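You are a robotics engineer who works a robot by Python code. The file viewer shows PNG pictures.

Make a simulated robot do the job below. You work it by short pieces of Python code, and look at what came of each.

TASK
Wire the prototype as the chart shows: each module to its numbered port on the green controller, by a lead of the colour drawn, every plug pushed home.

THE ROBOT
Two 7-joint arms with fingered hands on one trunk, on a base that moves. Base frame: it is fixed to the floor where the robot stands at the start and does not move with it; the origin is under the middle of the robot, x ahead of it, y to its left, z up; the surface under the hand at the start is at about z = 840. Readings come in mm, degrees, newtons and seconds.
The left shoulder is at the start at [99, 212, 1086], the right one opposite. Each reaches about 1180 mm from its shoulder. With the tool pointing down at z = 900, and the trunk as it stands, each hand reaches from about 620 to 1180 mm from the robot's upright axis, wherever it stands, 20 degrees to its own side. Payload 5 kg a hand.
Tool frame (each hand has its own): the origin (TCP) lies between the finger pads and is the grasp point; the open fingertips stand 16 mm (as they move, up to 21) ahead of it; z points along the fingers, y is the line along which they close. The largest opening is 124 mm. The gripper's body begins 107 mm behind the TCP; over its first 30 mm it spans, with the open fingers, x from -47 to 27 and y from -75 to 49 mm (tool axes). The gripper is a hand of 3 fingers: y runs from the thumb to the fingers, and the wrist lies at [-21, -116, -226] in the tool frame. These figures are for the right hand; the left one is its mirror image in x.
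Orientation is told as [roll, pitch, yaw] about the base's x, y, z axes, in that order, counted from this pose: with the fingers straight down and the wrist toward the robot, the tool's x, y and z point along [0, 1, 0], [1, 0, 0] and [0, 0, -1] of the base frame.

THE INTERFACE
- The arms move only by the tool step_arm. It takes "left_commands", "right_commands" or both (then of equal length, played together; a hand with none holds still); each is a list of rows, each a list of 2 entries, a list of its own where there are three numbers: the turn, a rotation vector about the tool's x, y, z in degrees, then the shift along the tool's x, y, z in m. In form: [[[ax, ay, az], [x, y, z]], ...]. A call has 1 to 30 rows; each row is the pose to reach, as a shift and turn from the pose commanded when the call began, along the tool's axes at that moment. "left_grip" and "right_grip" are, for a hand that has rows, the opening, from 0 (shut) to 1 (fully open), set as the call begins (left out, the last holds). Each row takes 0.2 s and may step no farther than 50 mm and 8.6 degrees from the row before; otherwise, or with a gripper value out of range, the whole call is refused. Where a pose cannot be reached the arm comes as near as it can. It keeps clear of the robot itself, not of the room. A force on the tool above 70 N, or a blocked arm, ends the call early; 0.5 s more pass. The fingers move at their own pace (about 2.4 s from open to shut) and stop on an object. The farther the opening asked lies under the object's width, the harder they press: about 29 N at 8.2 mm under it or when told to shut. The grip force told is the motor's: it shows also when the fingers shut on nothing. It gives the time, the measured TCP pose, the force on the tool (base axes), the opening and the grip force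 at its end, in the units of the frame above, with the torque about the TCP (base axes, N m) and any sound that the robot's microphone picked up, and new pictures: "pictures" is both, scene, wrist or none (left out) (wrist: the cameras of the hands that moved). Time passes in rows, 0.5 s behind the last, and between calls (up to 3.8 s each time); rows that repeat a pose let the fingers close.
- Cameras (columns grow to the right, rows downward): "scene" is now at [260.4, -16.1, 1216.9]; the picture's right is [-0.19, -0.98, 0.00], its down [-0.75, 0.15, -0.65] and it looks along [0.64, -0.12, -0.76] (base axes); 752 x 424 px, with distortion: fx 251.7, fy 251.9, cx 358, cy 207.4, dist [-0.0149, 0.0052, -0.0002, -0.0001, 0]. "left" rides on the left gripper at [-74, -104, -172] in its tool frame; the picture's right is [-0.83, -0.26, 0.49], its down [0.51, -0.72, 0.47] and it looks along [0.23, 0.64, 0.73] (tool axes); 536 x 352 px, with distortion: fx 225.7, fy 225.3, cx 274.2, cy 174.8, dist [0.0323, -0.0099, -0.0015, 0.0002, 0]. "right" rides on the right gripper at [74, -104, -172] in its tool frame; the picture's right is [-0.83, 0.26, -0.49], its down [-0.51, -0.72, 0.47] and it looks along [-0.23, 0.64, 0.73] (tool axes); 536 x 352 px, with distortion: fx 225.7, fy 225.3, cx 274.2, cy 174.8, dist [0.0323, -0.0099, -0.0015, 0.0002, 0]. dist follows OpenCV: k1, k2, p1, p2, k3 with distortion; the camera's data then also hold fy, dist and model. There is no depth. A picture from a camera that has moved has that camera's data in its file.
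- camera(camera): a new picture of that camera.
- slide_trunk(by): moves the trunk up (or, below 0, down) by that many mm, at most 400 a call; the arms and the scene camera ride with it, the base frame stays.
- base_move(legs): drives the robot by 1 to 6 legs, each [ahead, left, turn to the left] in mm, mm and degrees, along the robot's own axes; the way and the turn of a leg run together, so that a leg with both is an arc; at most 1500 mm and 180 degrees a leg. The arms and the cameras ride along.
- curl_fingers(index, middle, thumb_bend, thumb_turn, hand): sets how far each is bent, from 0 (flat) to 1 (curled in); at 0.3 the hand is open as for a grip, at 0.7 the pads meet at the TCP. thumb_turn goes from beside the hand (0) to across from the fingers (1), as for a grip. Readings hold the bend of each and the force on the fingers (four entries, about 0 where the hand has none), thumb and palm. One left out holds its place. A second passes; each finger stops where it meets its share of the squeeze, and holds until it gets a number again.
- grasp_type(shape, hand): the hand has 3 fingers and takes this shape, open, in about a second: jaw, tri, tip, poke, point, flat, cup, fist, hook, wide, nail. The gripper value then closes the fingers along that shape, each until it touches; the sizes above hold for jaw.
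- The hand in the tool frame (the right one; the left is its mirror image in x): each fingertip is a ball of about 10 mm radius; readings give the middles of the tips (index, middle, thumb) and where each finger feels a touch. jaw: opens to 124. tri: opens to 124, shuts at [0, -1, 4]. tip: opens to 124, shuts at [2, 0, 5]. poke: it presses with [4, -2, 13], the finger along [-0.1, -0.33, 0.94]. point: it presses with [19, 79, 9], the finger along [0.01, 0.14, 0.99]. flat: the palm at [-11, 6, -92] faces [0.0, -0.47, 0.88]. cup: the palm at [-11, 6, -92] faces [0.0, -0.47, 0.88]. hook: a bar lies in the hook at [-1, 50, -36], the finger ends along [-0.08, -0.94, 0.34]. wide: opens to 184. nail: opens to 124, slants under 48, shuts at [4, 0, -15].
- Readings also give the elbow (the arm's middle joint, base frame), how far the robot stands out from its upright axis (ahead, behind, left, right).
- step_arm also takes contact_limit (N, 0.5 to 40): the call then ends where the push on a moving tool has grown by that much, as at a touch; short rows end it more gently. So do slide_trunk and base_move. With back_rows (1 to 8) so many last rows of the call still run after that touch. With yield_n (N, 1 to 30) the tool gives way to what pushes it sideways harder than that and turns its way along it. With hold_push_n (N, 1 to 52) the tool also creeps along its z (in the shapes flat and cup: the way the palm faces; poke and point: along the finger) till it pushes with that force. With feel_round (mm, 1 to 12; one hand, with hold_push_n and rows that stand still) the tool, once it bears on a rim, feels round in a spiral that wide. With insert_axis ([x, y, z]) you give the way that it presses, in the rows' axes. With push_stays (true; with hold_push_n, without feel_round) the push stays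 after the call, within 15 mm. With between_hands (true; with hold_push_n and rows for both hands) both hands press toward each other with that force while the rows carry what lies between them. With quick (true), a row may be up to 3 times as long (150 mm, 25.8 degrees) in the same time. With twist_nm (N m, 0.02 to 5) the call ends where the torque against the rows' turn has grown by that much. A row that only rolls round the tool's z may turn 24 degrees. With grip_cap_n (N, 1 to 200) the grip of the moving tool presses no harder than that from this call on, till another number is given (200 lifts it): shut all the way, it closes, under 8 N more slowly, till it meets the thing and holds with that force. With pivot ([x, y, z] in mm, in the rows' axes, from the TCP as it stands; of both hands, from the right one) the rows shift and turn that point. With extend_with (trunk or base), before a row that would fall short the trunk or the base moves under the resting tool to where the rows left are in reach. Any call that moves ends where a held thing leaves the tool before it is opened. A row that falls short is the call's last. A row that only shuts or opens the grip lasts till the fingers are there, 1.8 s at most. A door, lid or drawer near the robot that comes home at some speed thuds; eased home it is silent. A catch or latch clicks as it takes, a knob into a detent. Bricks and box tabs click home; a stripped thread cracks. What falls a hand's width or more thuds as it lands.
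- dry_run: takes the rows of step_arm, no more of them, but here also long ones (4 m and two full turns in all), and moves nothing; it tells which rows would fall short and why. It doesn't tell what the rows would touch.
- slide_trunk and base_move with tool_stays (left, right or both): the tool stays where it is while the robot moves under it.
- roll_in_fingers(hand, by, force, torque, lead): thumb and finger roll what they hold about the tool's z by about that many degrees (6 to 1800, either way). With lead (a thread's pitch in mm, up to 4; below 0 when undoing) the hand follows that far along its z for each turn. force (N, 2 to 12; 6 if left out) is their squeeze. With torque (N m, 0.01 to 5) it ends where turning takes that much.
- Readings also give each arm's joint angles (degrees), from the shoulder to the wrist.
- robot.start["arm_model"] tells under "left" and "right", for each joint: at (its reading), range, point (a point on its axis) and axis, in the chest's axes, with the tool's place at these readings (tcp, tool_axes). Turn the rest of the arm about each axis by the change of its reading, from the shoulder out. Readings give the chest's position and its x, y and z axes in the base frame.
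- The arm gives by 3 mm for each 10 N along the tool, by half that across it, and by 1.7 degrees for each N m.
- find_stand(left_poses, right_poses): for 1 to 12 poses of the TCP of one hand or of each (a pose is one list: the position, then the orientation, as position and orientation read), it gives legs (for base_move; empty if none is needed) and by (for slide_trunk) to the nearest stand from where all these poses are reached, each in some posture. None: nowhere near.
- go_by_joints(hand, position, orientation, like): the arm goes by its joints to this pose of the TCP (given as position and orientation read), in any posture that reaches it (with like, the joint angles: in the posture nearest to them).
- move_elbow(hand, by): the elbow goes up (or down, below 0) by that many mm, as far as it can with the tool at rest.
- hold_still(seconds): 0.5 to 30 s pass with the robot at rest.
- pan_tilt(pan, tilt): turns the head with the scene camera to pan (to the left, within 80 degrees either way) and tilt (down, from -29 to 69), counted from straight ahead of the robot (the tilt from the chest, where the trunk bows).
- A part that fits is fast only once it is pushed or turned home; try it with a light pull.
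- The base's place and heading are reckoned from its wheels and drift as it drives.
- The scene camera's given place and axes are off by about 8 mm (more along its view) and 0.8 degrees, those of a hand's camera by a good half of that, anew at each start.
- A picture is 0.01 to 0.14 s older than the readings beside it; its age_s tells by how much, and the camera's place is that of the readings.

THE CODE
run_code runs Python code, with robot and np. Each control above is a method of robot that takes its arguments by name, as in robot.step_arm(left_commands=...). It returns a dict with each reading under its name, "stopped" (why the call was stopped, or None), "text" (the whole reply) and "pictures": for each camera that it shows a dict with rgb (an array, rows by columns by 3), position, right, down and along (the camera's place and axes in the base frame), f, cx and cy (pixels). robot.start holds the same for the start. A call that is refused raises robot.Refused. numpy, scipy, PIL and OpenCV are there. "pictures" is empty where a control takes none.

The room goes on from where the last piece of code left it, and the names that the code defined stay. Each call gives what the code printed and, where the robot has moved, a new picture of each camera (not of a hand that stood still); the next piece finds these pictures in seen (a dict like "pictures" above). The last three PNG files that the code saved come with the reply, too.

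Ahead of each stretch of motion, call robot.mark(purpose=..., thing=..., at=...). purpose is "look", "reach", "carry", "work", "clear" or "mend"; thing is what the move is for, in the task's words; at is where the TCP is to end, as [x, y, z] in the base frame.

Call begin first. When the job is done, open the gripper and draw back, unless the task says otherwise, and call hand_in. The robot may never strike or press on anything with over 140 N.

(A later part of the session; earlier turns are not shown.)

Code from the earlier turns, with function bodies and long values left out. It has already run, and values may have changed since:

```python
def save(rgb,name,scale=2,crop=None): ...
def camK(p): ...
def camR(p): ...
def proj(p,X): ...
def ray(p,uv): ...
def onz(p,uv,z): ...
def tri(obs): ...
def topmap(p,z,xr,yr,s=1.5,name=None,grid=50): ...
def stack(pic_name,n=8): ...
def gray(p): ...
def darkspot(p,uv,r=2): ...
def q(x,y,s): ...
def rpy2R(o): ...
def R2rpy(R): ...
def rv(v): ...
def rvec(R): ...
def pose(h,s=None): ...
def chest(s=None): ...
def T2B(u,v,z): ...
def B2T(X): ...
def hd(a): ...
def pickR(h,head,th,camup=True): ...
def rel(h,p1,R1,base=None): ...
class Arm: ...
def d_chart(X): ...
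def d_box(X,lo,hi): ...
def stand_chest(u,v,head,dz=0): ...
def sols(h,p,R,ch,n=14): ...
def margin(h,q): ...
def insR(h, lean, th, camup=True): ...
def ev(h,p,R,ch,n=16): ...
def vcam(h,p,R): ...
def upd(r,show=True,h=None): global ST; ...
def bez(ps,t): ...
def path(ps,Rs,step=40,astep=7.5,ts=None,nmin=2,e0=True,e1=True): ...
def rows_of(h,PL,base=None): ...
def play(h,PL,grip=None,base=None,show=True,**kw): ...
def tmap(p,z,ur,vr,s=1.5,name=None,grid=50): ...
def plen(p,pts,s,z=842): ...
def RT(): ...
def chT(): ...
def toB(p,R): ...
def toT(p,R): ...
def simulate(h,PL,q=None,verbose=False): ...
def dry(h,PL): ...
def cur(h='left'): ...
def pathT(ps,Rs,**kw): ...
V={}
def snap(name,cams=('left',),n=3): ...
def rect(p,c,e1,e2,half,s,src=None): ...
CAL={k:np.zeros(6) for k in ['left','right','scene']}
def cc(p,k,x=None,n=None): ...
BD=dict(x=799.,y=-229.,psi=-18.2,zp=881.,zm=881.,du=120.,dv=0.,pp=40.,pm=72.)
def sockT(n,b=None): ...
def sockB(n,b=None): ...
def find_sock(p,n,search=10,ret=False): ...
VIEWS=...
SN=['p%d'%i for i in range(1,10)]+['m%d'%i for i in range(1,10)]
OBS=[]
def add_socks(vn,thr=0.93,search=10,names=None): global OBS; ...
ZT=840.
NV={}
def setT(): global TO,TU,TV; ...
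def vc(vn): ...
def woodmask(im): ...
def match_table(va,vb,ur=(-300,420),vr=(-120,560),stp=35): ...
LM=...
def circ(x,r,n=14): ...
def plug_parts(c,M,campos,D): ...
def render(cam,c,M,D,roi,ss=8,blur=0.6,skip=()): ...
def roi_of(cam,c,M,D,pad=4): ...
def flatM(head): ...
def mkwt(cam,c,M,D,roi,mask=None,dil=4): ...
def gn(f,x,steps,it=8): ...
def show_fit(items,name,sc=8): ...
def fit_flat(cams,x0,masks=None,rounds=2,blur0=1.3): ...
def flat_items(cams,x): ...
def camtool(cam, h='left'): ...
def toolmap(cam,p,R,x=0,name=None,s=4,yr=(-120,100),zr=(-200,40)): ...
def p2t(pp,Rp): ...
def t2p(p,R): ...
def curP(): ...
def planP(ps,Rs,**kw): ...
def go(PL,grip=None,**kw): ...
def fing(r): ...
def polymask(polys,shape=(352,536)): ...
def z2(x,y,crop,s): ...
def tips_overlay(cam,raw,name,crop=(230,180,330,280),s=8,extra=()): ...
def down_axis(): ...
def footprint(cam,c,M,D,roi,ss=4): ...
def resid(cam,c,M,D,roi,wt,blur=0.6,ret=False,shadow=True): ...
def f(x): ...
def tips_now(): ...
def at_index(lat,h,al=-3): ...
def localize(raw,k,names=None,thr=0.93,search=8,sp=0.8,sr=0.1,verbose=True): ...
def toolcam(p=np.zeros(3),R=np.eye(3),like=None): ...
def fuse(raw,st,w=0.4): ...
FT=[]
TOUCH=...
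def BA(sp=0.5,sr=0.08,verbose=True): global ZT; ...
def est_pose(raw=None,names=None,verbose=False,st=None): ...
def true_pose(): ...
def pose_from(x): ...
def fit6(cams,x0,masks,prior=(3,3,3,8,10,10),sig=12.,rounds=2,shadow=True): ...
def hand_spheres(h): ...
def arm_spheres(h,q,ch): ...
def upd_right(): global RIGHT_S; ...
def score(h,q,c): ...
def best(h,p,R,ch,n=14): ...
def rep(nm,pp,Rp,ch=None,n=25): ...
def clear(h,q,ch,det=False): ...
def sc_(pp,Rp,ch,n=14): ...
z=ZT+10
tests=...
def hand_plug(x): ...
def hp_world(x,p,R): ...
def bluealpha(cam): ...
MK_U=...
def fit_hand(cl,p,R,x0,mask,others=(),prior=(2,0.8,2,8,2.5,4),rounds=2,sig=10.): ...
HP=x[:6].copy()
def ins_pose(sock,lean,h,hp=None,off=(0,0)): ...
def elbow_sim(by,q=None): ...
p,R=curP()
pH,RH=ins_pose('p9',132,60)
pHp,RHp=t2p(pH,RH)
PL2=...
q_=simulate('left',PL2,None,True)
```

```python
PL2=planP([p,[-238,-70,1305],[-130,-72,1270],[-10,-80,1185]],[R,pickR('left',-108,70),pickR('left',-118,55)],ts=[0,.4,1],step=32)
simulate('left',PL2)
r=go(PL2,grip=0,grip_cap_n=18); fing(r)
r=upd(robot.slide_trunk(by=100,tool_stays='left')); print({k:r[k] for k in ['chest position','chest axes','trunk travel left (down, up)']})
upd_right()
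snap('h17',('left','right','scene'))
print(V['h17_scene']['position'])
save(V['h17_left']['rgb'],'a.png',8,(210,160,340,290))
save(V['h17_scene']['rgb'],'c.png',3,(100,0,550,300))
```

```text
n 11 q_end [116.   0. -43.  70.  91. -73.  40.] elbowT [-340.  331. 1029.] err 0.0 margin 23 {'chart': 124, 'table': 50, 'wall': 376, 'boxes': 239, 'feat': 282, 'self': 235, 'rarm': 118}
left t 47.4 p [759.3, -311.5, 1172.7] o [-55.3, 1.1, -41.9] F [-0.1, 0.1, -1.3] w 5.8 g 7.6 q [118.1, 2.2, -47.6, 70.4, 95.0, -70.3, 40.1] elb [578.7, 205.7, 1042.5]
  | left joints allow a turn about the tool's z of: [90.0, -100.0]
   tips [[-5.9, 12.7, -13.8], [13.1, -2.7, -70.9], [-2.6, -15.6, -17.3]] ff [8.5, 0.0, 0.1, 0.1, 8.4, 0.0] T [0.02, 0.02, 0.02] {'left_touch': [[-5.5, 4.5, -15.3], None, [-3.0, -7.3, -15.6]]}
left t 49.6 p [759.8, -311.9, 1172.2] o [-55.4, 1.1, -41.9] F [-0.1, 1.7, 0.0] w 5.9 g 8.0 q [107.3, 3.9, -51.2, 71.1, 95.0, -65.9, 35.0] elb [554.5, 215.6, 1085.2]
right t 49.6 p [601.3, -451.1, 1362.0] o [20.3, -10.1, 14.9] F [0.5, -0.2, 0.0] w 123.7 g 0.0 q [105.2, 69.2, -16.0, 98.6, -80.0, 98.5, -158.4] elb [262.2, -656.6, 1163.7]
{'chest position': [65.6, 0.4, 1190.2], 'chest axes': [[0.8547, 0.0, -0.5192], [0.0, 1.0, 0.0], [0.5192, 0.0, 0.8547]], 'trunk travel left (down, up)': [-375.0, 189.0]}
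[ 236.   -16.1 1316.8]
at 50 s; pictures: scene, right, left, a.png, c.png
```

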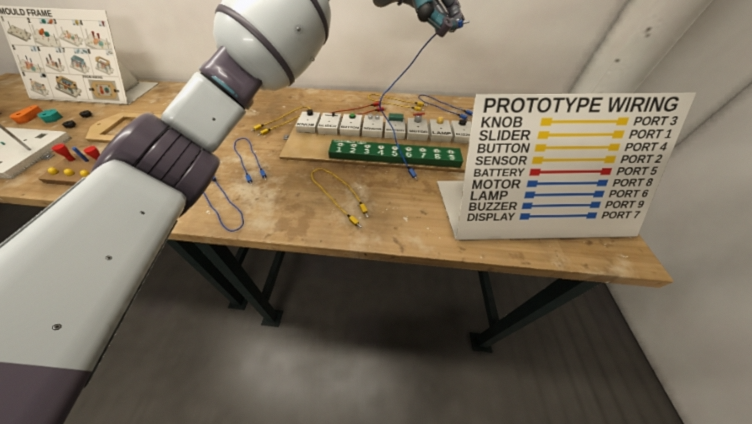

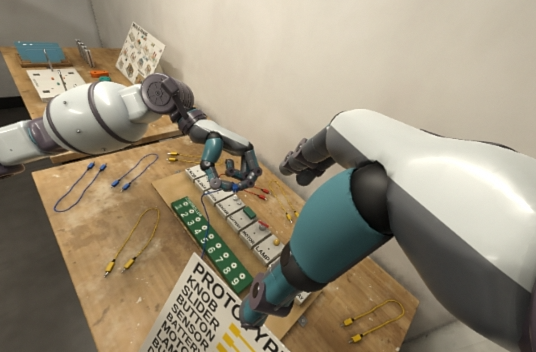

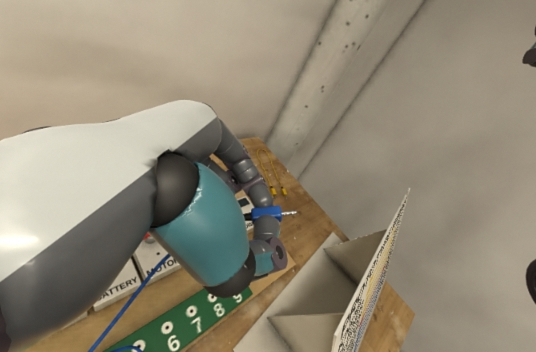

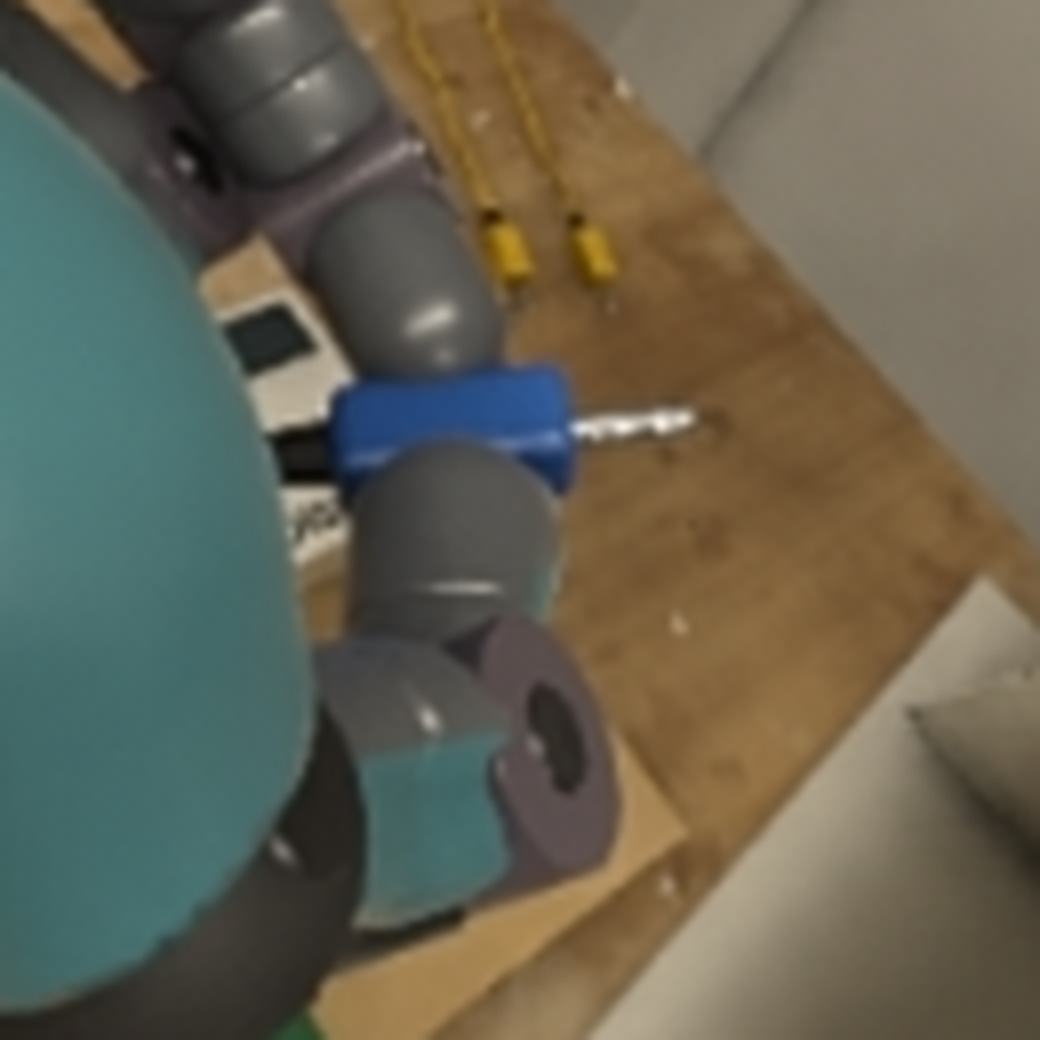

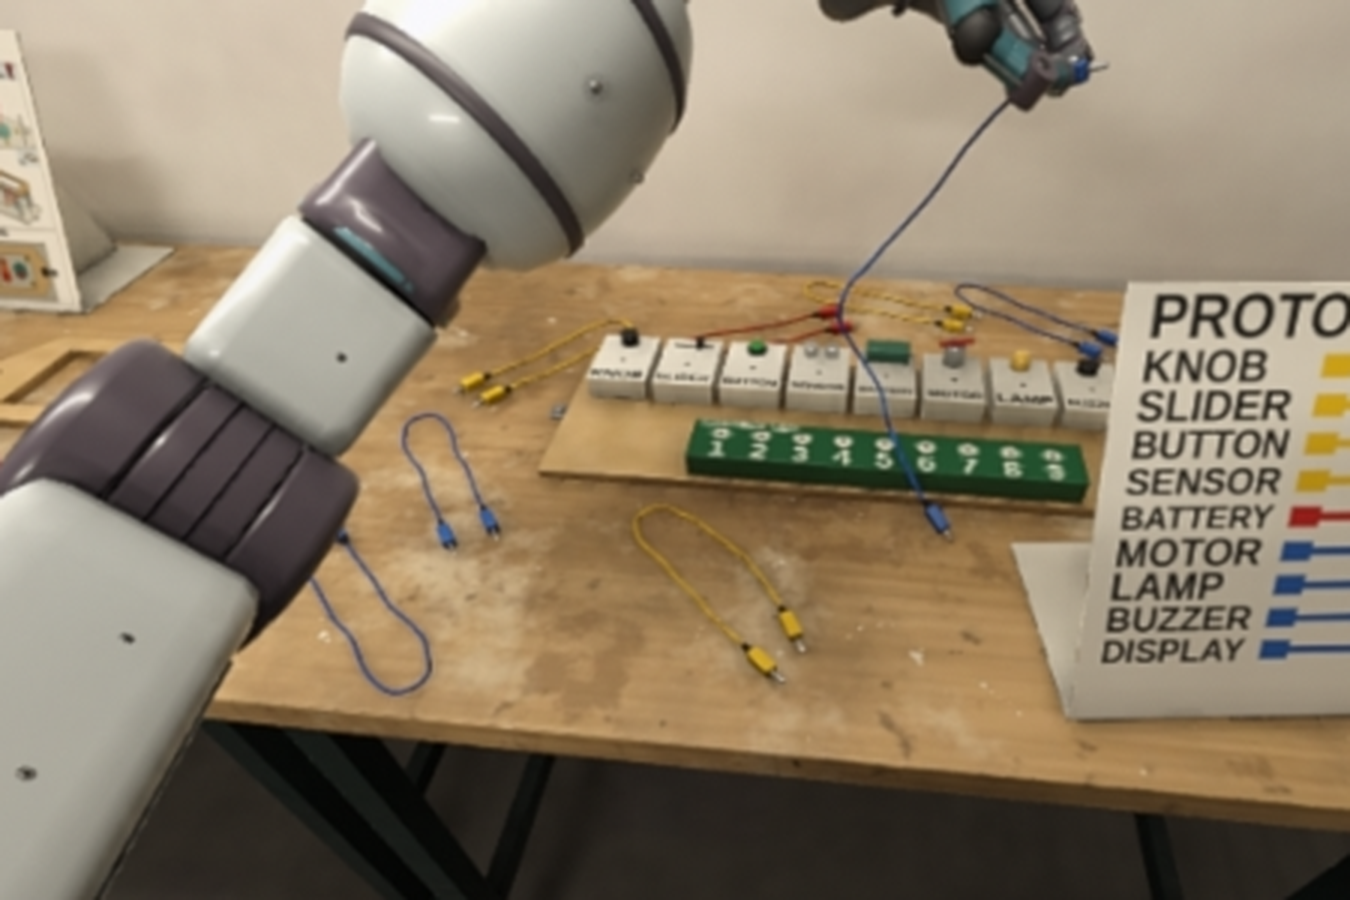

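```python
def stand_chest(u,v,head,dz=0):
    Rz=rv([0,0,head]); c,C=CH0
    return np.array([u,v,0])+Rz@(c+[0,0,dz]),Rz@C
CH0=chest()
cs=localize(V['h17_scene'],'scene',thr=0.85,sp=1.5,sr=0.15)
print('Y1',B2T(onz(cs,[z2(762,661,(100,0),3),z2(791,624,(100,0),3),z2(783,682,(100,0),3),z2(803,650,(100,0),3)],ZT+5.5)).round(), 'B1b pin',B2T(onz(cs,z2(950,540,(100,0),3),ZT)).round())
tests[0]=('F170U',[-130,-30,z],pickR('left',170,44)); tests[1]=('F200U',[-130,-50,z],pickR('left',200,44)); tests[5]=('Y1U',[-250,85,z],pickR('left',-140,44))
print(' '*18+''.join('%6s'%t[0] for t in tests))
for st in [(-700,-150,0),(-680,-120,0),(-670,-170,8),(-680,-60,-8),(-660,-120,0)]:
    ch=stand_chest(*st); print('%18s'%str(st)+''.join('  '+sc_(t[1],t[2],ch) for t in tests))
print(B2T([0.2,-1.8,0]),BD['psi'])
```

```text
scene ['p1', 'p3', 'p4', 'p5', 'p6', 'p7', 'p8', 'p9', 'm1', 'm2', 'm3', 'm4', 'm6', 'm7', 'm8'] n [-0.17 -0.7  -0.07 -0.06  0.02  0.04] rms 0.11
Y1 [[-251.   89.  847.]
 [-210.   70.  847.]
 [-269.   70.  847.]
 [-236.   57.  847.]] B1b pin [[-88. -66. 842.]]
                   F170U F200U   B2U   B3U   B3D   Y1U   Y1D    RU   Y3U   B4U   Y2U   Y2D   Y4n  Y4n2    m9    m8    m1    p8    p1
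   (-700, -150, 0)    42    37    43    24    50    55    50    47    55    55    .     15    39    .     34    34    35    34    36
   (-680, -120, 0)    42    37    44    31    50    55    50    47    55    55    .     15    51    .     34    34    35    34    36
   (-670, -170, 8)    42    37    46    55    50    55    50    47    55    52    .     15    36    .     34    34    35    34    36
   (-680, -60, -8)    42    37    42    55    50    52    50    47    55    55    .     15    69    .     34    34    35    34    36
   (-660, -120, 0)    42    37    42    16    50    55    50    47    55    53    .     15    69    .     34    34    35    34    36
[-830.6640939   -24.67086334    0.        ] -17.5031762860592
at 50 s; pictures: none, as the robot has not moved
```

```python
r=upd(robot.base_move(legs=[[120,-114,-17.5]],tool_stays='left')); print(r['robot x, y, heading'],r['chest position'],r['chest axes'])
fing(r); upd_right()
snap('h18',('left','right','scene'))
for k in ['left','right','scene']: localize(V['h18_'+k],k,thr=0.85,search=14,sp=3,sr=0.5)
save(V['h18_right']['rgb'],'b.png',3)
save(V['h18_scene']['rgb'],'c.png',2.5)
```

```text
left t 53.7 p [755.9, -318.0, 1172.7] o [-55.1, 1.0, -42.8] F [-0.1, 0.1, -0.2] w 5.9 g 7.9 q [93.4, 43.4, -38.5, 109.6, 97.5, -65.6, 51.3] elb [658.1, 238.5, 1036.7]
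right t 53.7 p [528.5, -744.7, 1362.8] o [20.2, -10.2, -3.4] F [0.4, 1.0, 0.1] w 123.7 g 0.0 q [105.0, 69.3, -16.0, 98.7, -80.0, 98.4, -158.5] elb [146.4, -836.3, 1164.2]
[101.2, -127.7, -18.1] [161.0, -148.8, 1190.9] [[0.8123, -0.2676, -0.5182], [0.3129, 0.9498, 0.0], [0.4921, -0.1621, 0.8553]]
   tips [[-5.9, 12.7, -13.8], [13.1, -2.7, -70.9], [-2.6, -15.6, -17.3]] ff [8.1, 0.0, 0.0, 0.1, 8.1, 0.0] T [0.01, -0.02, 0.04] {'left_touch': [[-4.5, 4.8, -15.7], None, [-3.7, -6.6, -15.8]]}
left ['p6', 'p7', 'p8', 'm6'] n [-2.43 -1.16 -1.06 -0.05 -0.16 -0.28] rms 0.05
right ['p1', 'p3', 'p5', 'p6', 'p7', 'p8', 'p9', 'm1', 'm2', 'm3', 'm4', 'm5', 'm6', 'm7', 'm8', 'm9'] n [ 0.17 -3.39  4.11 -0.08 -0.17 -0.23] rms 0.06
scene ['p1', 'p3', 'p4', 'p5', 'p6', 'p7', 'p8', 'm1', 'm2', 'm3', 'm5', 'm6'] n [-0.43 -0.89  0.24 -0.1  -0.15 -0.14] rms 0.07
at 54 s; pictures: scene, right, left, b.png, c.png
```

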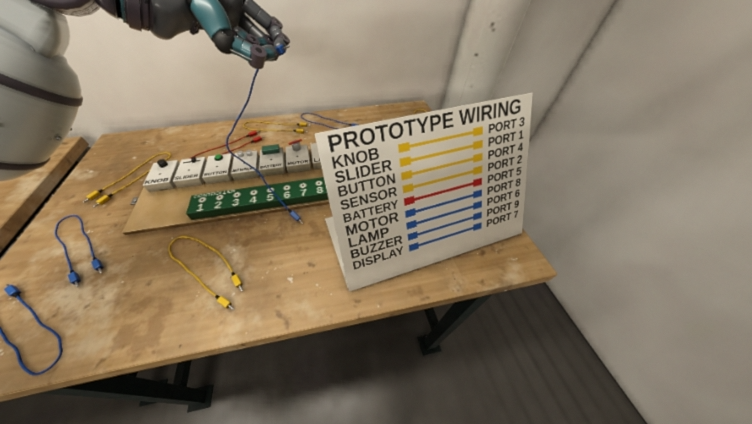

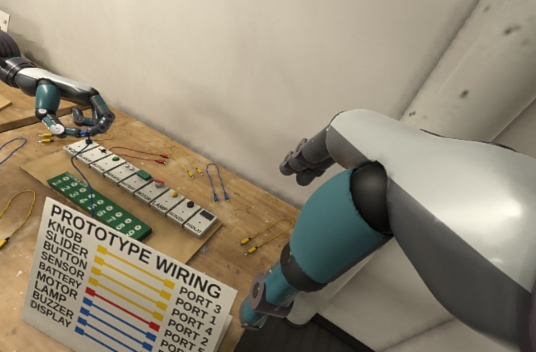

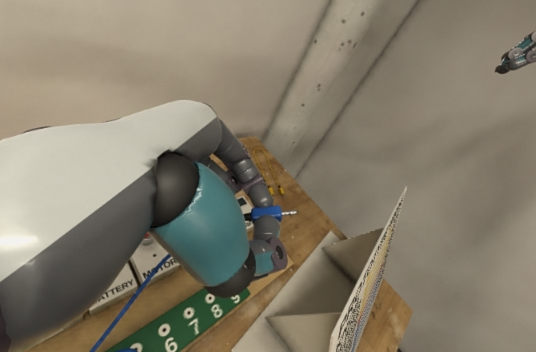

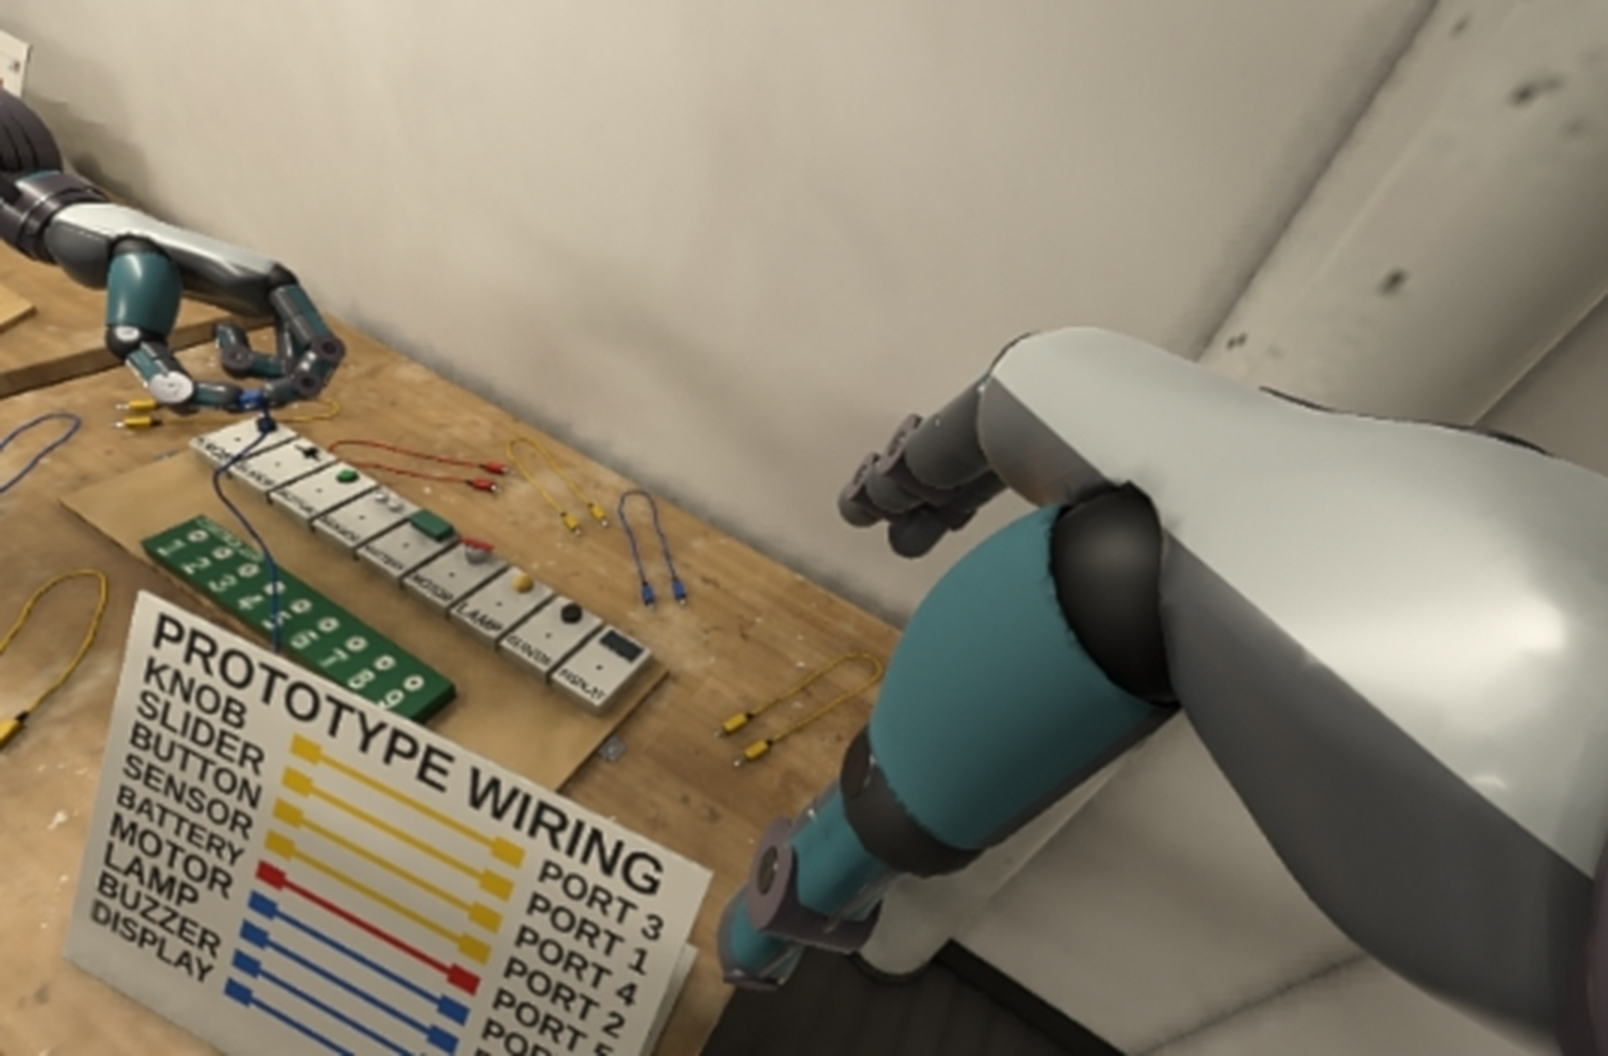

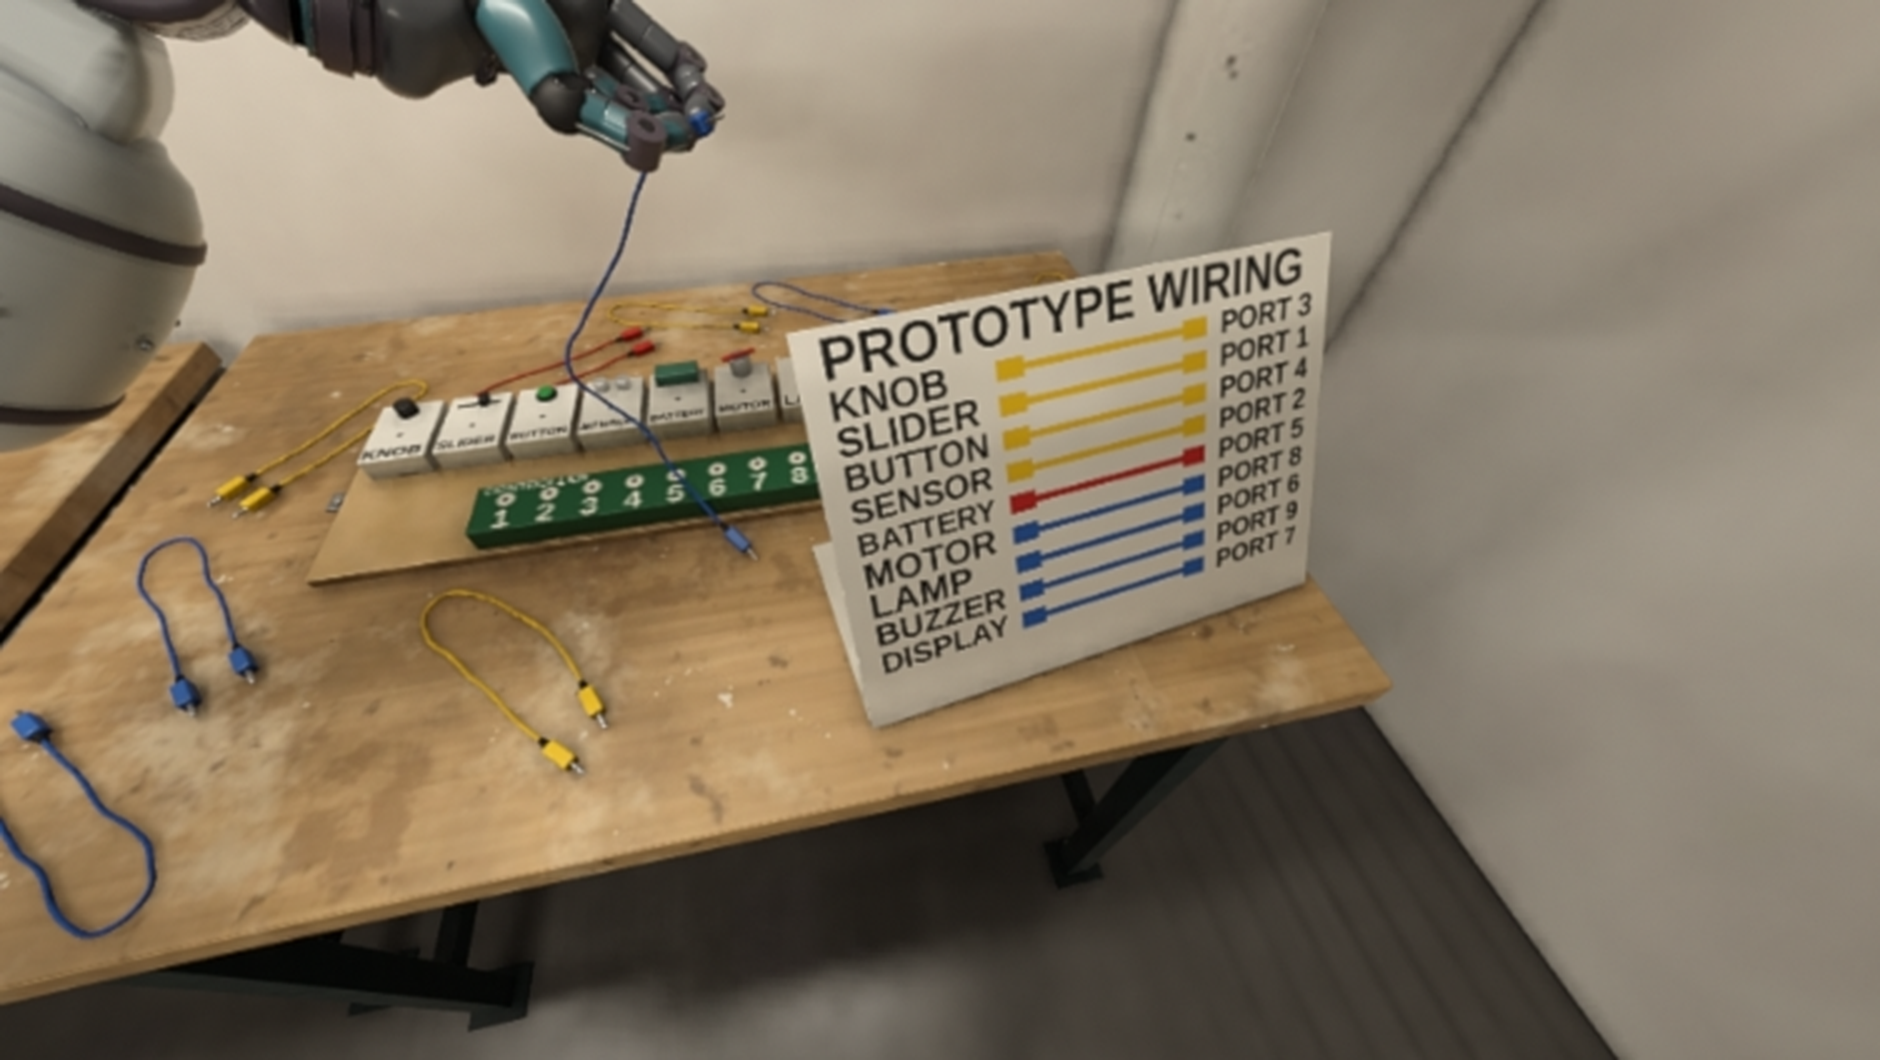

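```python
EPO={vn:0 for vn in VIEWS}; EP=[[BD['x'],BD['y'],BD['psi']],[BD['x'],BD['y'],BD['psi']]]; CE=1
def BA(sp=0.5,sr=0.08,verbose=True):
    global ZT
    vns=list(VIEWS); cams=['left','right','scene']; ne=len(EP); o0=18+3*ne; SK_=['zp','zm','du','dv']
    byv={vn:[o for o in OBS if o[0]==vn] for vn in vns}; UV={vn:np.array([o[2] for o in byv[vn]]) for vn in vns}
    tc=toolcam(); nv0=o0+5
    def unpack(x):
        cal={k:x[6*i:6*i+6] for i,k in enumerate(cams)}; ep=x[18:o0].reshape(-1,3); b={**BD,**dict(zip(SK_,x[o0:o0+4])),'pp':40.,'pm':72.}; zt=x[o0+4]
        nv={vn:x[nv0+6*i:nv0+6+6*i] for i,vn in enumerate(vns)}; return cal,ep,b,zt,nv
    def f(x,det=False):
        cal,ep,b,zt,nv=unpack(x); res=[]; dd={}
        C={vn:cc(VIEWS[vn][1],VIEWS[vn][0],cal[VIEWS[vn][0]],nv[vn]) for vn in vns}
        SK=[{n:Rb@sockT(n,b)+[e[0],e[1],0] for n in SN} for e,Rb in [(e,rv([0,0,e[2]])) for e in ep]]
        for vn in vns:
            if not byv[vn]: continue
            e=proj(C[vn],np.array([SK[EPO[vn]][o[1]] for o in byv[vn]]))-UV[vn]
            res.append(e.ravel()/0.15); dd[vn]=np.sqrt((e**2).mean())
        for va,vb,ua,ub in LM:
            e=proj(C[vb],onz(C[va],ua,zt))-ub; res.append(e.ravel()/0.35)
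        e=proj(cc(tc,'left',cal['left']),np.array([t for t,u in FT]))-np.array([u for t,u in FT]); res.append(e.ravel()/1.5); dd['ft_u'],dd['ft_v']=e.mean(0)
        for i,(vn,t,hh,sg) in enumerate(TOUCH):
            p,R=camtool(cc(VIEWS[vn][1],'left',np.zeros(6),nv[vn])); e=(p+R@np.array(t))[2]-zt-hh; res.append([e/sg])
        for k in cams: res.append(cal[k]/(np.r_[5,5,7,.6,.6,.6] if k=='scene' else np.r_[3,3,4,.35,.35,.35]))
        for vn in vns: res.append(nv[vn]/np.r_[sp,sp,sp,sr,sr,sr]/(1 if VIEWS[vn][0]=='left' else 1.6))
        res.append([(zt-840)/4,(b['du']-120)/0.05,b['dv']/0.3,(b['zp']-b['zm'])/0.3])
        r=np.concatenate(res)
        return dd if det else np.sign(r)*np.sqrt(8*(np.sqrt(1+r*r/4)-1))
    x=np.r_[np.concatenate([CAL[k] for k in cams]),np.ravel(EP),[BD[k] for k in SK_],ZT,np.concatenate([NV.get(v,np.zeros(6)) for v in vns])]
    for it in range(12):
        r=f(x); J=np.stack([(f(x+1e-4*np.eye(len(x))[i])-r)/1e-4 for i in range(len(x))],1); d=-np.linalg.solve(J.T@J+1e-6*np.eye(len(x)),J.T@r)
        al=1
        while al>0.05 and (f(x+al*d)**2).sum()>r@r: al/=2
        x=x+al*d
        if np.abs(d).max()<0.02: break
    cal,ep,b,ZT,nv=unpack(x); ZT=float(ZT); CAL.update({k:v.copy() for k,v in cal.items()}); EP[:]=ep.tolist(); BD.update({k:float(v) for k,v in b.items()}); BD['x'],BD['y'],BD['psi']=EP[CE]; NV.update({k:v.copy() for k,v in nv.items()})
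    sd=np.sqrt(np.diag(np.linalg.inv(J.T@J))); setT()
    if verbose:
        print('left',CAL['left'].round(2),'+-',sd[:6].round(2),'it',it); print({k:round(v,2) for k,v in BD.items()},'ZT',round(ZT,2))
        print('worst',sorted([(round(float(abs(v)),2),k) for k,v in f(x,True).items()])[-3:],'new n',{v:NV[v].round(2).tolist() for v in vns[-3:]})
def add_view(nm,k='left',thr=0.93,search=6,names=None):
    vn=k[0]+'_'+nm; raw=V[nm+'_'+k]; VIEWS[vn]=(k,fuse(raw,V[nm+'_st']) if k=='left' else raw); EPO[vn]=CE; return add_socks(vn,thr,search,names)
for k in ['left','right','scene']: print(add_view('h18',k,0.9,12))
BA(); upd_right()
cs=vc('s_h18'); crr=vc('r_h18')
for nm,a_,b_ in [('TL',(788,333),(139,590)),('TR',(1330,233),(711,873)),('BL',(872,724),(66,955))]:
    X,e=tri([(cs,q(*a_,2.5)),(crr,q(*b_,3))]); print(nm,B2T(X).round(),e)
print('BR',B2T(onz(cs,q(1306,585,2.5),ZT)).round(),'foot',B2T(onz(cs,q(814,549,2.5),ZT)).round(),'pin',B2T(onz(cs,q(757,557,2.5),ZT)).round(),'robot',B2T([101.2,-127.7,0]).round())
```

```text
['p6', 'p7', 'p8', 'm6']
['p1', 'p3', 'p5', 'p6', 'p7', 'p8', 'p9', 'm1', 'm3', 'm4', 'm5', 'm6', 'm7', 'm8', 'm9']
['p1', 'p3', 'p4', 'p6', 'p7', 'p8', 'm1', 'm2', 'm3', 'm5', 'm6']
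left [ 1.6   0.35  3.05 -0.31  0.01  0.18] +- [0.46 0.46 0.7  0.05 0.07 0.06] it 4
{'x': 798.93, 'y': -230.57, 'psi': -17.79, 'zp': 879.29, 'zm': 879.54, 'du': 120.04, 'dv': 0.21, 'pp': 40.0, 'pm': 72.0} ZT 841.41
worst [(0.08, 's0'), (0.09, 'ft_u'), (0.33, 'ft_v')] new n {'l_h18': [0.07, 0.04, 0.02, -0.01, 0.02, -0.02], 'r_h18': [-0.1, -0.07, 0.35, -0.04, 0.04, -0.03], 's_h18': [0.07, 0.03, -0.06, -0.03, 0.01, 0.03]}
TL [-130. -128. 1107.] [array([-0.3, -0.3]), array([0. , 0.3])]
TR [ -75. -542. 1105.] [array([-0.5, -0.4]), array([-0. ,  0.7])]
BL [-276. -147.  847.] [array([0.3, 0.3]), array([ 0.2, -0.5])]
BR [[-225. -566.  841.]] foot [[ -90. -123.  841.]] pin [[-89. -68. 841.]] robot [-696. -115.    0.]
at 54 s; pictures: none, as the robot has not moved
```

```python
CH_A=np.array([-282,-148,841.]); CH_B=np.array([-225,-566,841.]); CH_T=np.array([-130,-128,1108.])
def inhand(raw,x0,mask=None,others=(),prior=(1.5,0.5,1.5,6,1.5,3)):
    cam=cc(toolcam(like=raw),'left'); x,it=fit_hand(cam,np.zeros(3),np.eye(3),x0,MK_U if mask is None else mask,(),prior); c_,M_=hand_plug(x); print('in hand',x.round(1),'tip',(c_+27.4*M_[:,0]).round(1)); return x[:6],it
HP,it=inhand(V['h18_left'],HP)
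p,R=curP(); print(p)
pH,RH=ins_pose('p9',132,40); pHp,RHp=t2p(pH,RH)
PL2=planP([p,[-105,-20,1260],[-110,-5,1080],[-15,-90,1010],pHp],[R,pickR('left',-135,48),pickR('left',-185,10),RHp],ts=[0,.3,.62,1],step=40,astep=8)
q_=simulate('left',PL2,None,True); dry('left',PL2)
```

```text
in hand [ -4.9  -1.1 -12.   34.6  -6.4  -4.5] tip [-27.3  -4.1   3.5]
[ -11.56894884  -87.07270319 1185.11172814]
0 [ -29.  -87. 1183.] [ 94.  44. -38. 111.  99. -67.  51.] 0.0 {'chart': 123, 'table': 130, 'wall': 389, 'boxes': 219, 'feat': 298, 'self': 343, 'rarm': 462}
1 [ -58.  -66. 1200.] [ 94.  47. -35. 112. 104. -70.  48.] 0.0 {'chart': 134, 'table': 140, 'wall': 415, 'boxes': 239, 'feat': 327, 'self': 337, 'rarm': 473}
2 [ -89.  -42. 1205.] [ 94.  49. -33. 114. 109. -73.  44.] 0.0 {'chart': 137, 'table': 145, 'wall': 443, 'boxes': 257, 'feat': 348, 'self': 335, 'rarm': 490}
3 [-110.  -24. 1179.] [ 91.  51. -32. 114. 113. -76.  36.] 0.0 {'chart': 122, 'table': 135, 'wall': 460, 'boxes': 262, 'feat': 340, 'self': 322, 'rarm': 508}
4 [-112.  -19. 1156.] [ 90.  50. -33. 114. 113. -79.  28.] 0.0 {'chart': 109, 'table': 126, 'wall': 451, 'boxes': 251, 'feat': 327, 'self': 319, 'rarm': 512}
5 [-112.  -17. 1134.] [ 89.  48. -33. 113. 113. -81.  20.] 0.0 {'chart': 96, 'table': 119, 'wall': 441, 'boxes': 238, 'feat': 313, 'self': 315, 'rarm': 510}
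6 [-109.  -17. 1114.] [ 89.  47. -34. 112. 112. -84.  12.] 0.0 {'chart': 86, 'table': 113, 'wall': 431, 'boxes': 226, 'feat': 301, 'self': 313, 'rarm': 508}
7 [-106.  -18. 1096.] [ 89.  45. -35. 111. 111. -86.   5.] 0.0 {'chart': 78, 'table': 108, 'wall': 422, 'boxes': 214, 'feat': 289, 'self': 313, 'rarm': 505}
8 [-100.  -20. 1080.] [ 90.  44. -36. 110. 109. -88.  -3.] 0.0 {'chart': 73, 'table': 105, 'wall': 414, 'boxes': 203, 'feat': 278, 'self': 315, 'rarm': 502}
9 [ -93.  -25. 1065.] [ 91.  42. -38. 109. 108. -91.  -9.] 0.0 {'chart': 65, 'table': 102, 'wall': 405, 'boxes': 192, 'feat': 268, 'self': 318, 'rarm': 499}
10 [ -85.  -30. 1052.] [ 91.  40. -39. 108. 106. -93. -16.] 0.0 {'chart': 59, 'table': 101, 'wall': 398, 'boxes': 180, 'feat': 258, 'self': 323, 'rarm': 495}
11 [ -75.  -38. 1041.] [ 92.  38. -41. 107. 104. -95. -23.] 0.0 {'chart': 58, 'table': 102, 'wall': 391, 'boxes': 170, 'feat': 249, 'self': 330, 'rarm': 490}
12 [ -63.  -47. 1032.] [ 91.  37. -40. 107. 102. -92. -30.] 0.0 {'chart': 57, 'table': 90, 'wall': 392, 'boxes': 161, 'feat': 237, 'self': 335, 'rarm': 488}
13 [ -51.  -58. 1024.] [ 89.  36. -39. 107. 100. -90. -38.] 0.0 {'chart': 56, 'table': 78, 'wall': 392, 'boxes': 150, 'feat': 219, 'self': 344, 'rarm': 486}
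14 [ -40.  -70. 1016.] [ 87.  36. -38. 107.  99. -87. -46.] 0.0 {'chart': 56, 'table': 64, 'wall': 392, 'boxes': 140, 'feat': 202, 'self': 355, 'rarm': 485}
15 [ -30.  -82. 1007.] [ 85.  35. -37. 107.  98. -85. -54.] 0.0 {'chart': 57, 'table': 49, 'wall': 391, 'boxes': 129, 'feat': 186, 'self': 359, 'rarm': 486}
16 [-21. -96. 998.] [ 83.  34. -36. 107.  98. -82. -62.] 0.0 {'chart': 54, 'table': 33, 'wall': 391, 'boxes': 118, 'feat': 171, 'self': 362, 'rarm': 485}
17 [ -14. -109.  989.] [ 81.  33. -35. 107.  98. -80. -71.] 0.0 {'chart': 53, 'table': 16, 'wall': 390, 'boxes': 107, 'feat': 157, 'self': 367, 'rarm': 484}
18 [  -7. -124.  979.] [ 79.  32. -34. 106.  98. -78. -80.] 0.0 {'chart': 56, 'table': -1, 'wall': 388, 'boxes': 96, 'feat': 144, 'self': 372, 'rarm': 482}
19 [  -1. -138.  968.] [ 76.  30. -34. 106.  98. -77. -89.] 0.0 {'chart': 62, 'table': -19, 'wall': 386, 'boxes': 84, 'feat': 132, 'self': 378, 'rarm': 479}
20 [   3. -154.  957.] [ 74.  29. -33. 105.  99. -76. -99.] 0.0 {'chart': 70, 'table': -36, 'wall': 383, 'boxes': 72, 'feat': 122, 'self': 385, 'rarm': 477}
21 [   6. -165.  948.] [  73.   27.  -33.  104.   99.  -75. -106.] 0.0 {'chart': 77, 'table': -48, 'wall': 381, 'boxes': 63, 'feat': 118, 'self': 390, 'rarm': 474}
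22 [   7. -171.  944.] [  72.   27.  -33.  103.  100.  -75. -109.] 0.0 {'chart': 80, 'table': -54, 'wall': 380, 'boxes': 58, 'feat': 116, 'self': 390, 'rarm': 473}
n 23 q_end [  72.   27.  -33.  103.  100.  -75. -109.] elbowT [-304.  290.  871.] err 0.0 margin 20 {'chart': 53, 'table': -54, 'wall': 380, 'boxes': 58, 'feat': 116, 'self': 313, 'rarm': 462}
dry: every row is in reach
at 54 s; pictures: scene
```

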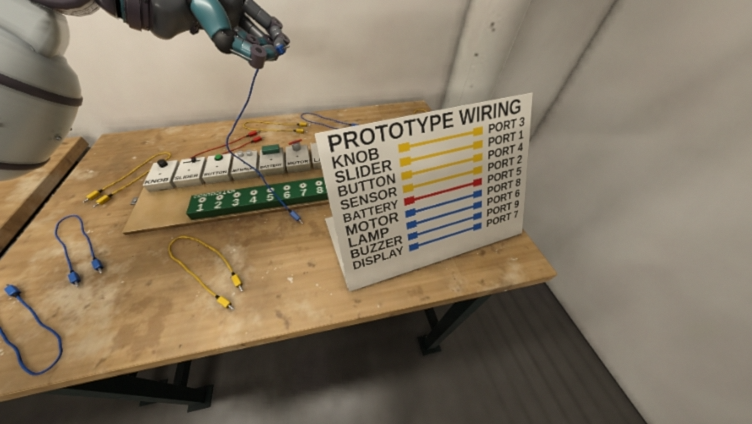

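```python
for by in [200,260,320]:
    q_=elbow_sim(by); print(by,q_.round()); simulate('left',PL2,q_)
```

```text
200 [132.  56. -90. 110. 125. -38.  38.]
n 23 q_end [  94.   42.  -66.  103.  123.  -51. -120.] elbowT [-270.  390. 1022.] err 0.0 margin 29 {'chart': 53, 'table': 100, 'wall': 383, 'boxes': 58, 'feat': 116, 'self': 313, 'rarm': 462}
260 [ 145.   55. -108.  110.  138.  -32.   28.]
n 23 q_end [ 102.   44.  -77.  103.  132.  -46. -125.] elbowT [-262.  400. 1067.] err 0.0 margin 21 {'chart': 53, 'table': 107, 'wall': 385, 'boxes': 58, 'feat': 116, 'self': 313, 'rarm': 462}
320 [ 157.   51. -123.  110.  156.  -27.   14.]
n 23 q_end [ 109.   45.  -87.  103.  140.  -42. -131.] elbowT [-255.  404. 1107.] err 0.0 margin 7 {'chart': 53, 'table': 107, 'wall': 387, 'boxes': 58, 'feat': 116, 'self': 313, 'rarm': 462}
at 54 s; pictures: none, as the robot has not moved
```

```python
r=upd(robot.move_elbow(hand='left',by=200),True,'left')
simulate('left',PL2)
if dry('left',PL2):
    r=go(PL2); fing(r)
    snap('h19',('left','right','scene'))
    save(V['h19_left']['rgb'],'a.png',6,(200,130,420,300))
    save(V['h19_right']['rgb'],'b.png',7,(20,120,220,280))
    save(V['h19_scene']['rgb'],'c.png',4,(100,80,420,330))
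```

```text
left t 56.1 p [756.7, -318.8, 1172.5] o [-55.2, 1.1, -42.9] F [-0.4, -0.1, -0.4] w 5.3 g 7.9 q [129.9, 55.8, -88.3, 109.6, 123.8, -38.8, 38.5] elb [640.9, 313.4, 1232.3]
n 23 q_end [  93.   42.  -66.  103.  122.  -51. -119.] elbowT [-270.  390. 1019.] err 0.0 margin 29 {'chart': 53, 'table': 97, 'wall': 383, 'boxes': 58, 'feat': 116, 'self': 310, 'rarm': 462}
dry: every row is in reach
left t 61.0 p [753.4, -394.5, 942.8] o [55.4, -6.1, -160.5] F [0.2, -0.4, -0.8] w 6.2 g 7.9 q [93.7, 42.4, -66.2, 103.4, 122.9, -51.2, -119.5] elb [661.5, 223.3, 1023.0]
  | left joints allow a turn about the tool's z of: [210.0, -130.0]
   tips [[-5.9, 12.7, -13.8], [13.1, -2.7, -70.9], [-3.7, -14.5, -16.0]] ff [7.8, 0.0, 0.0, 0.0, 7.8, 0.1] T [0.01, -0.02, 0.0] {'left_touch': [[-5.2, 5.7, -15.3], None, [-3.4, -7.0, -15.7]]}
at 61 s; pictures: scene, left, a.png, b.png, c.png
```

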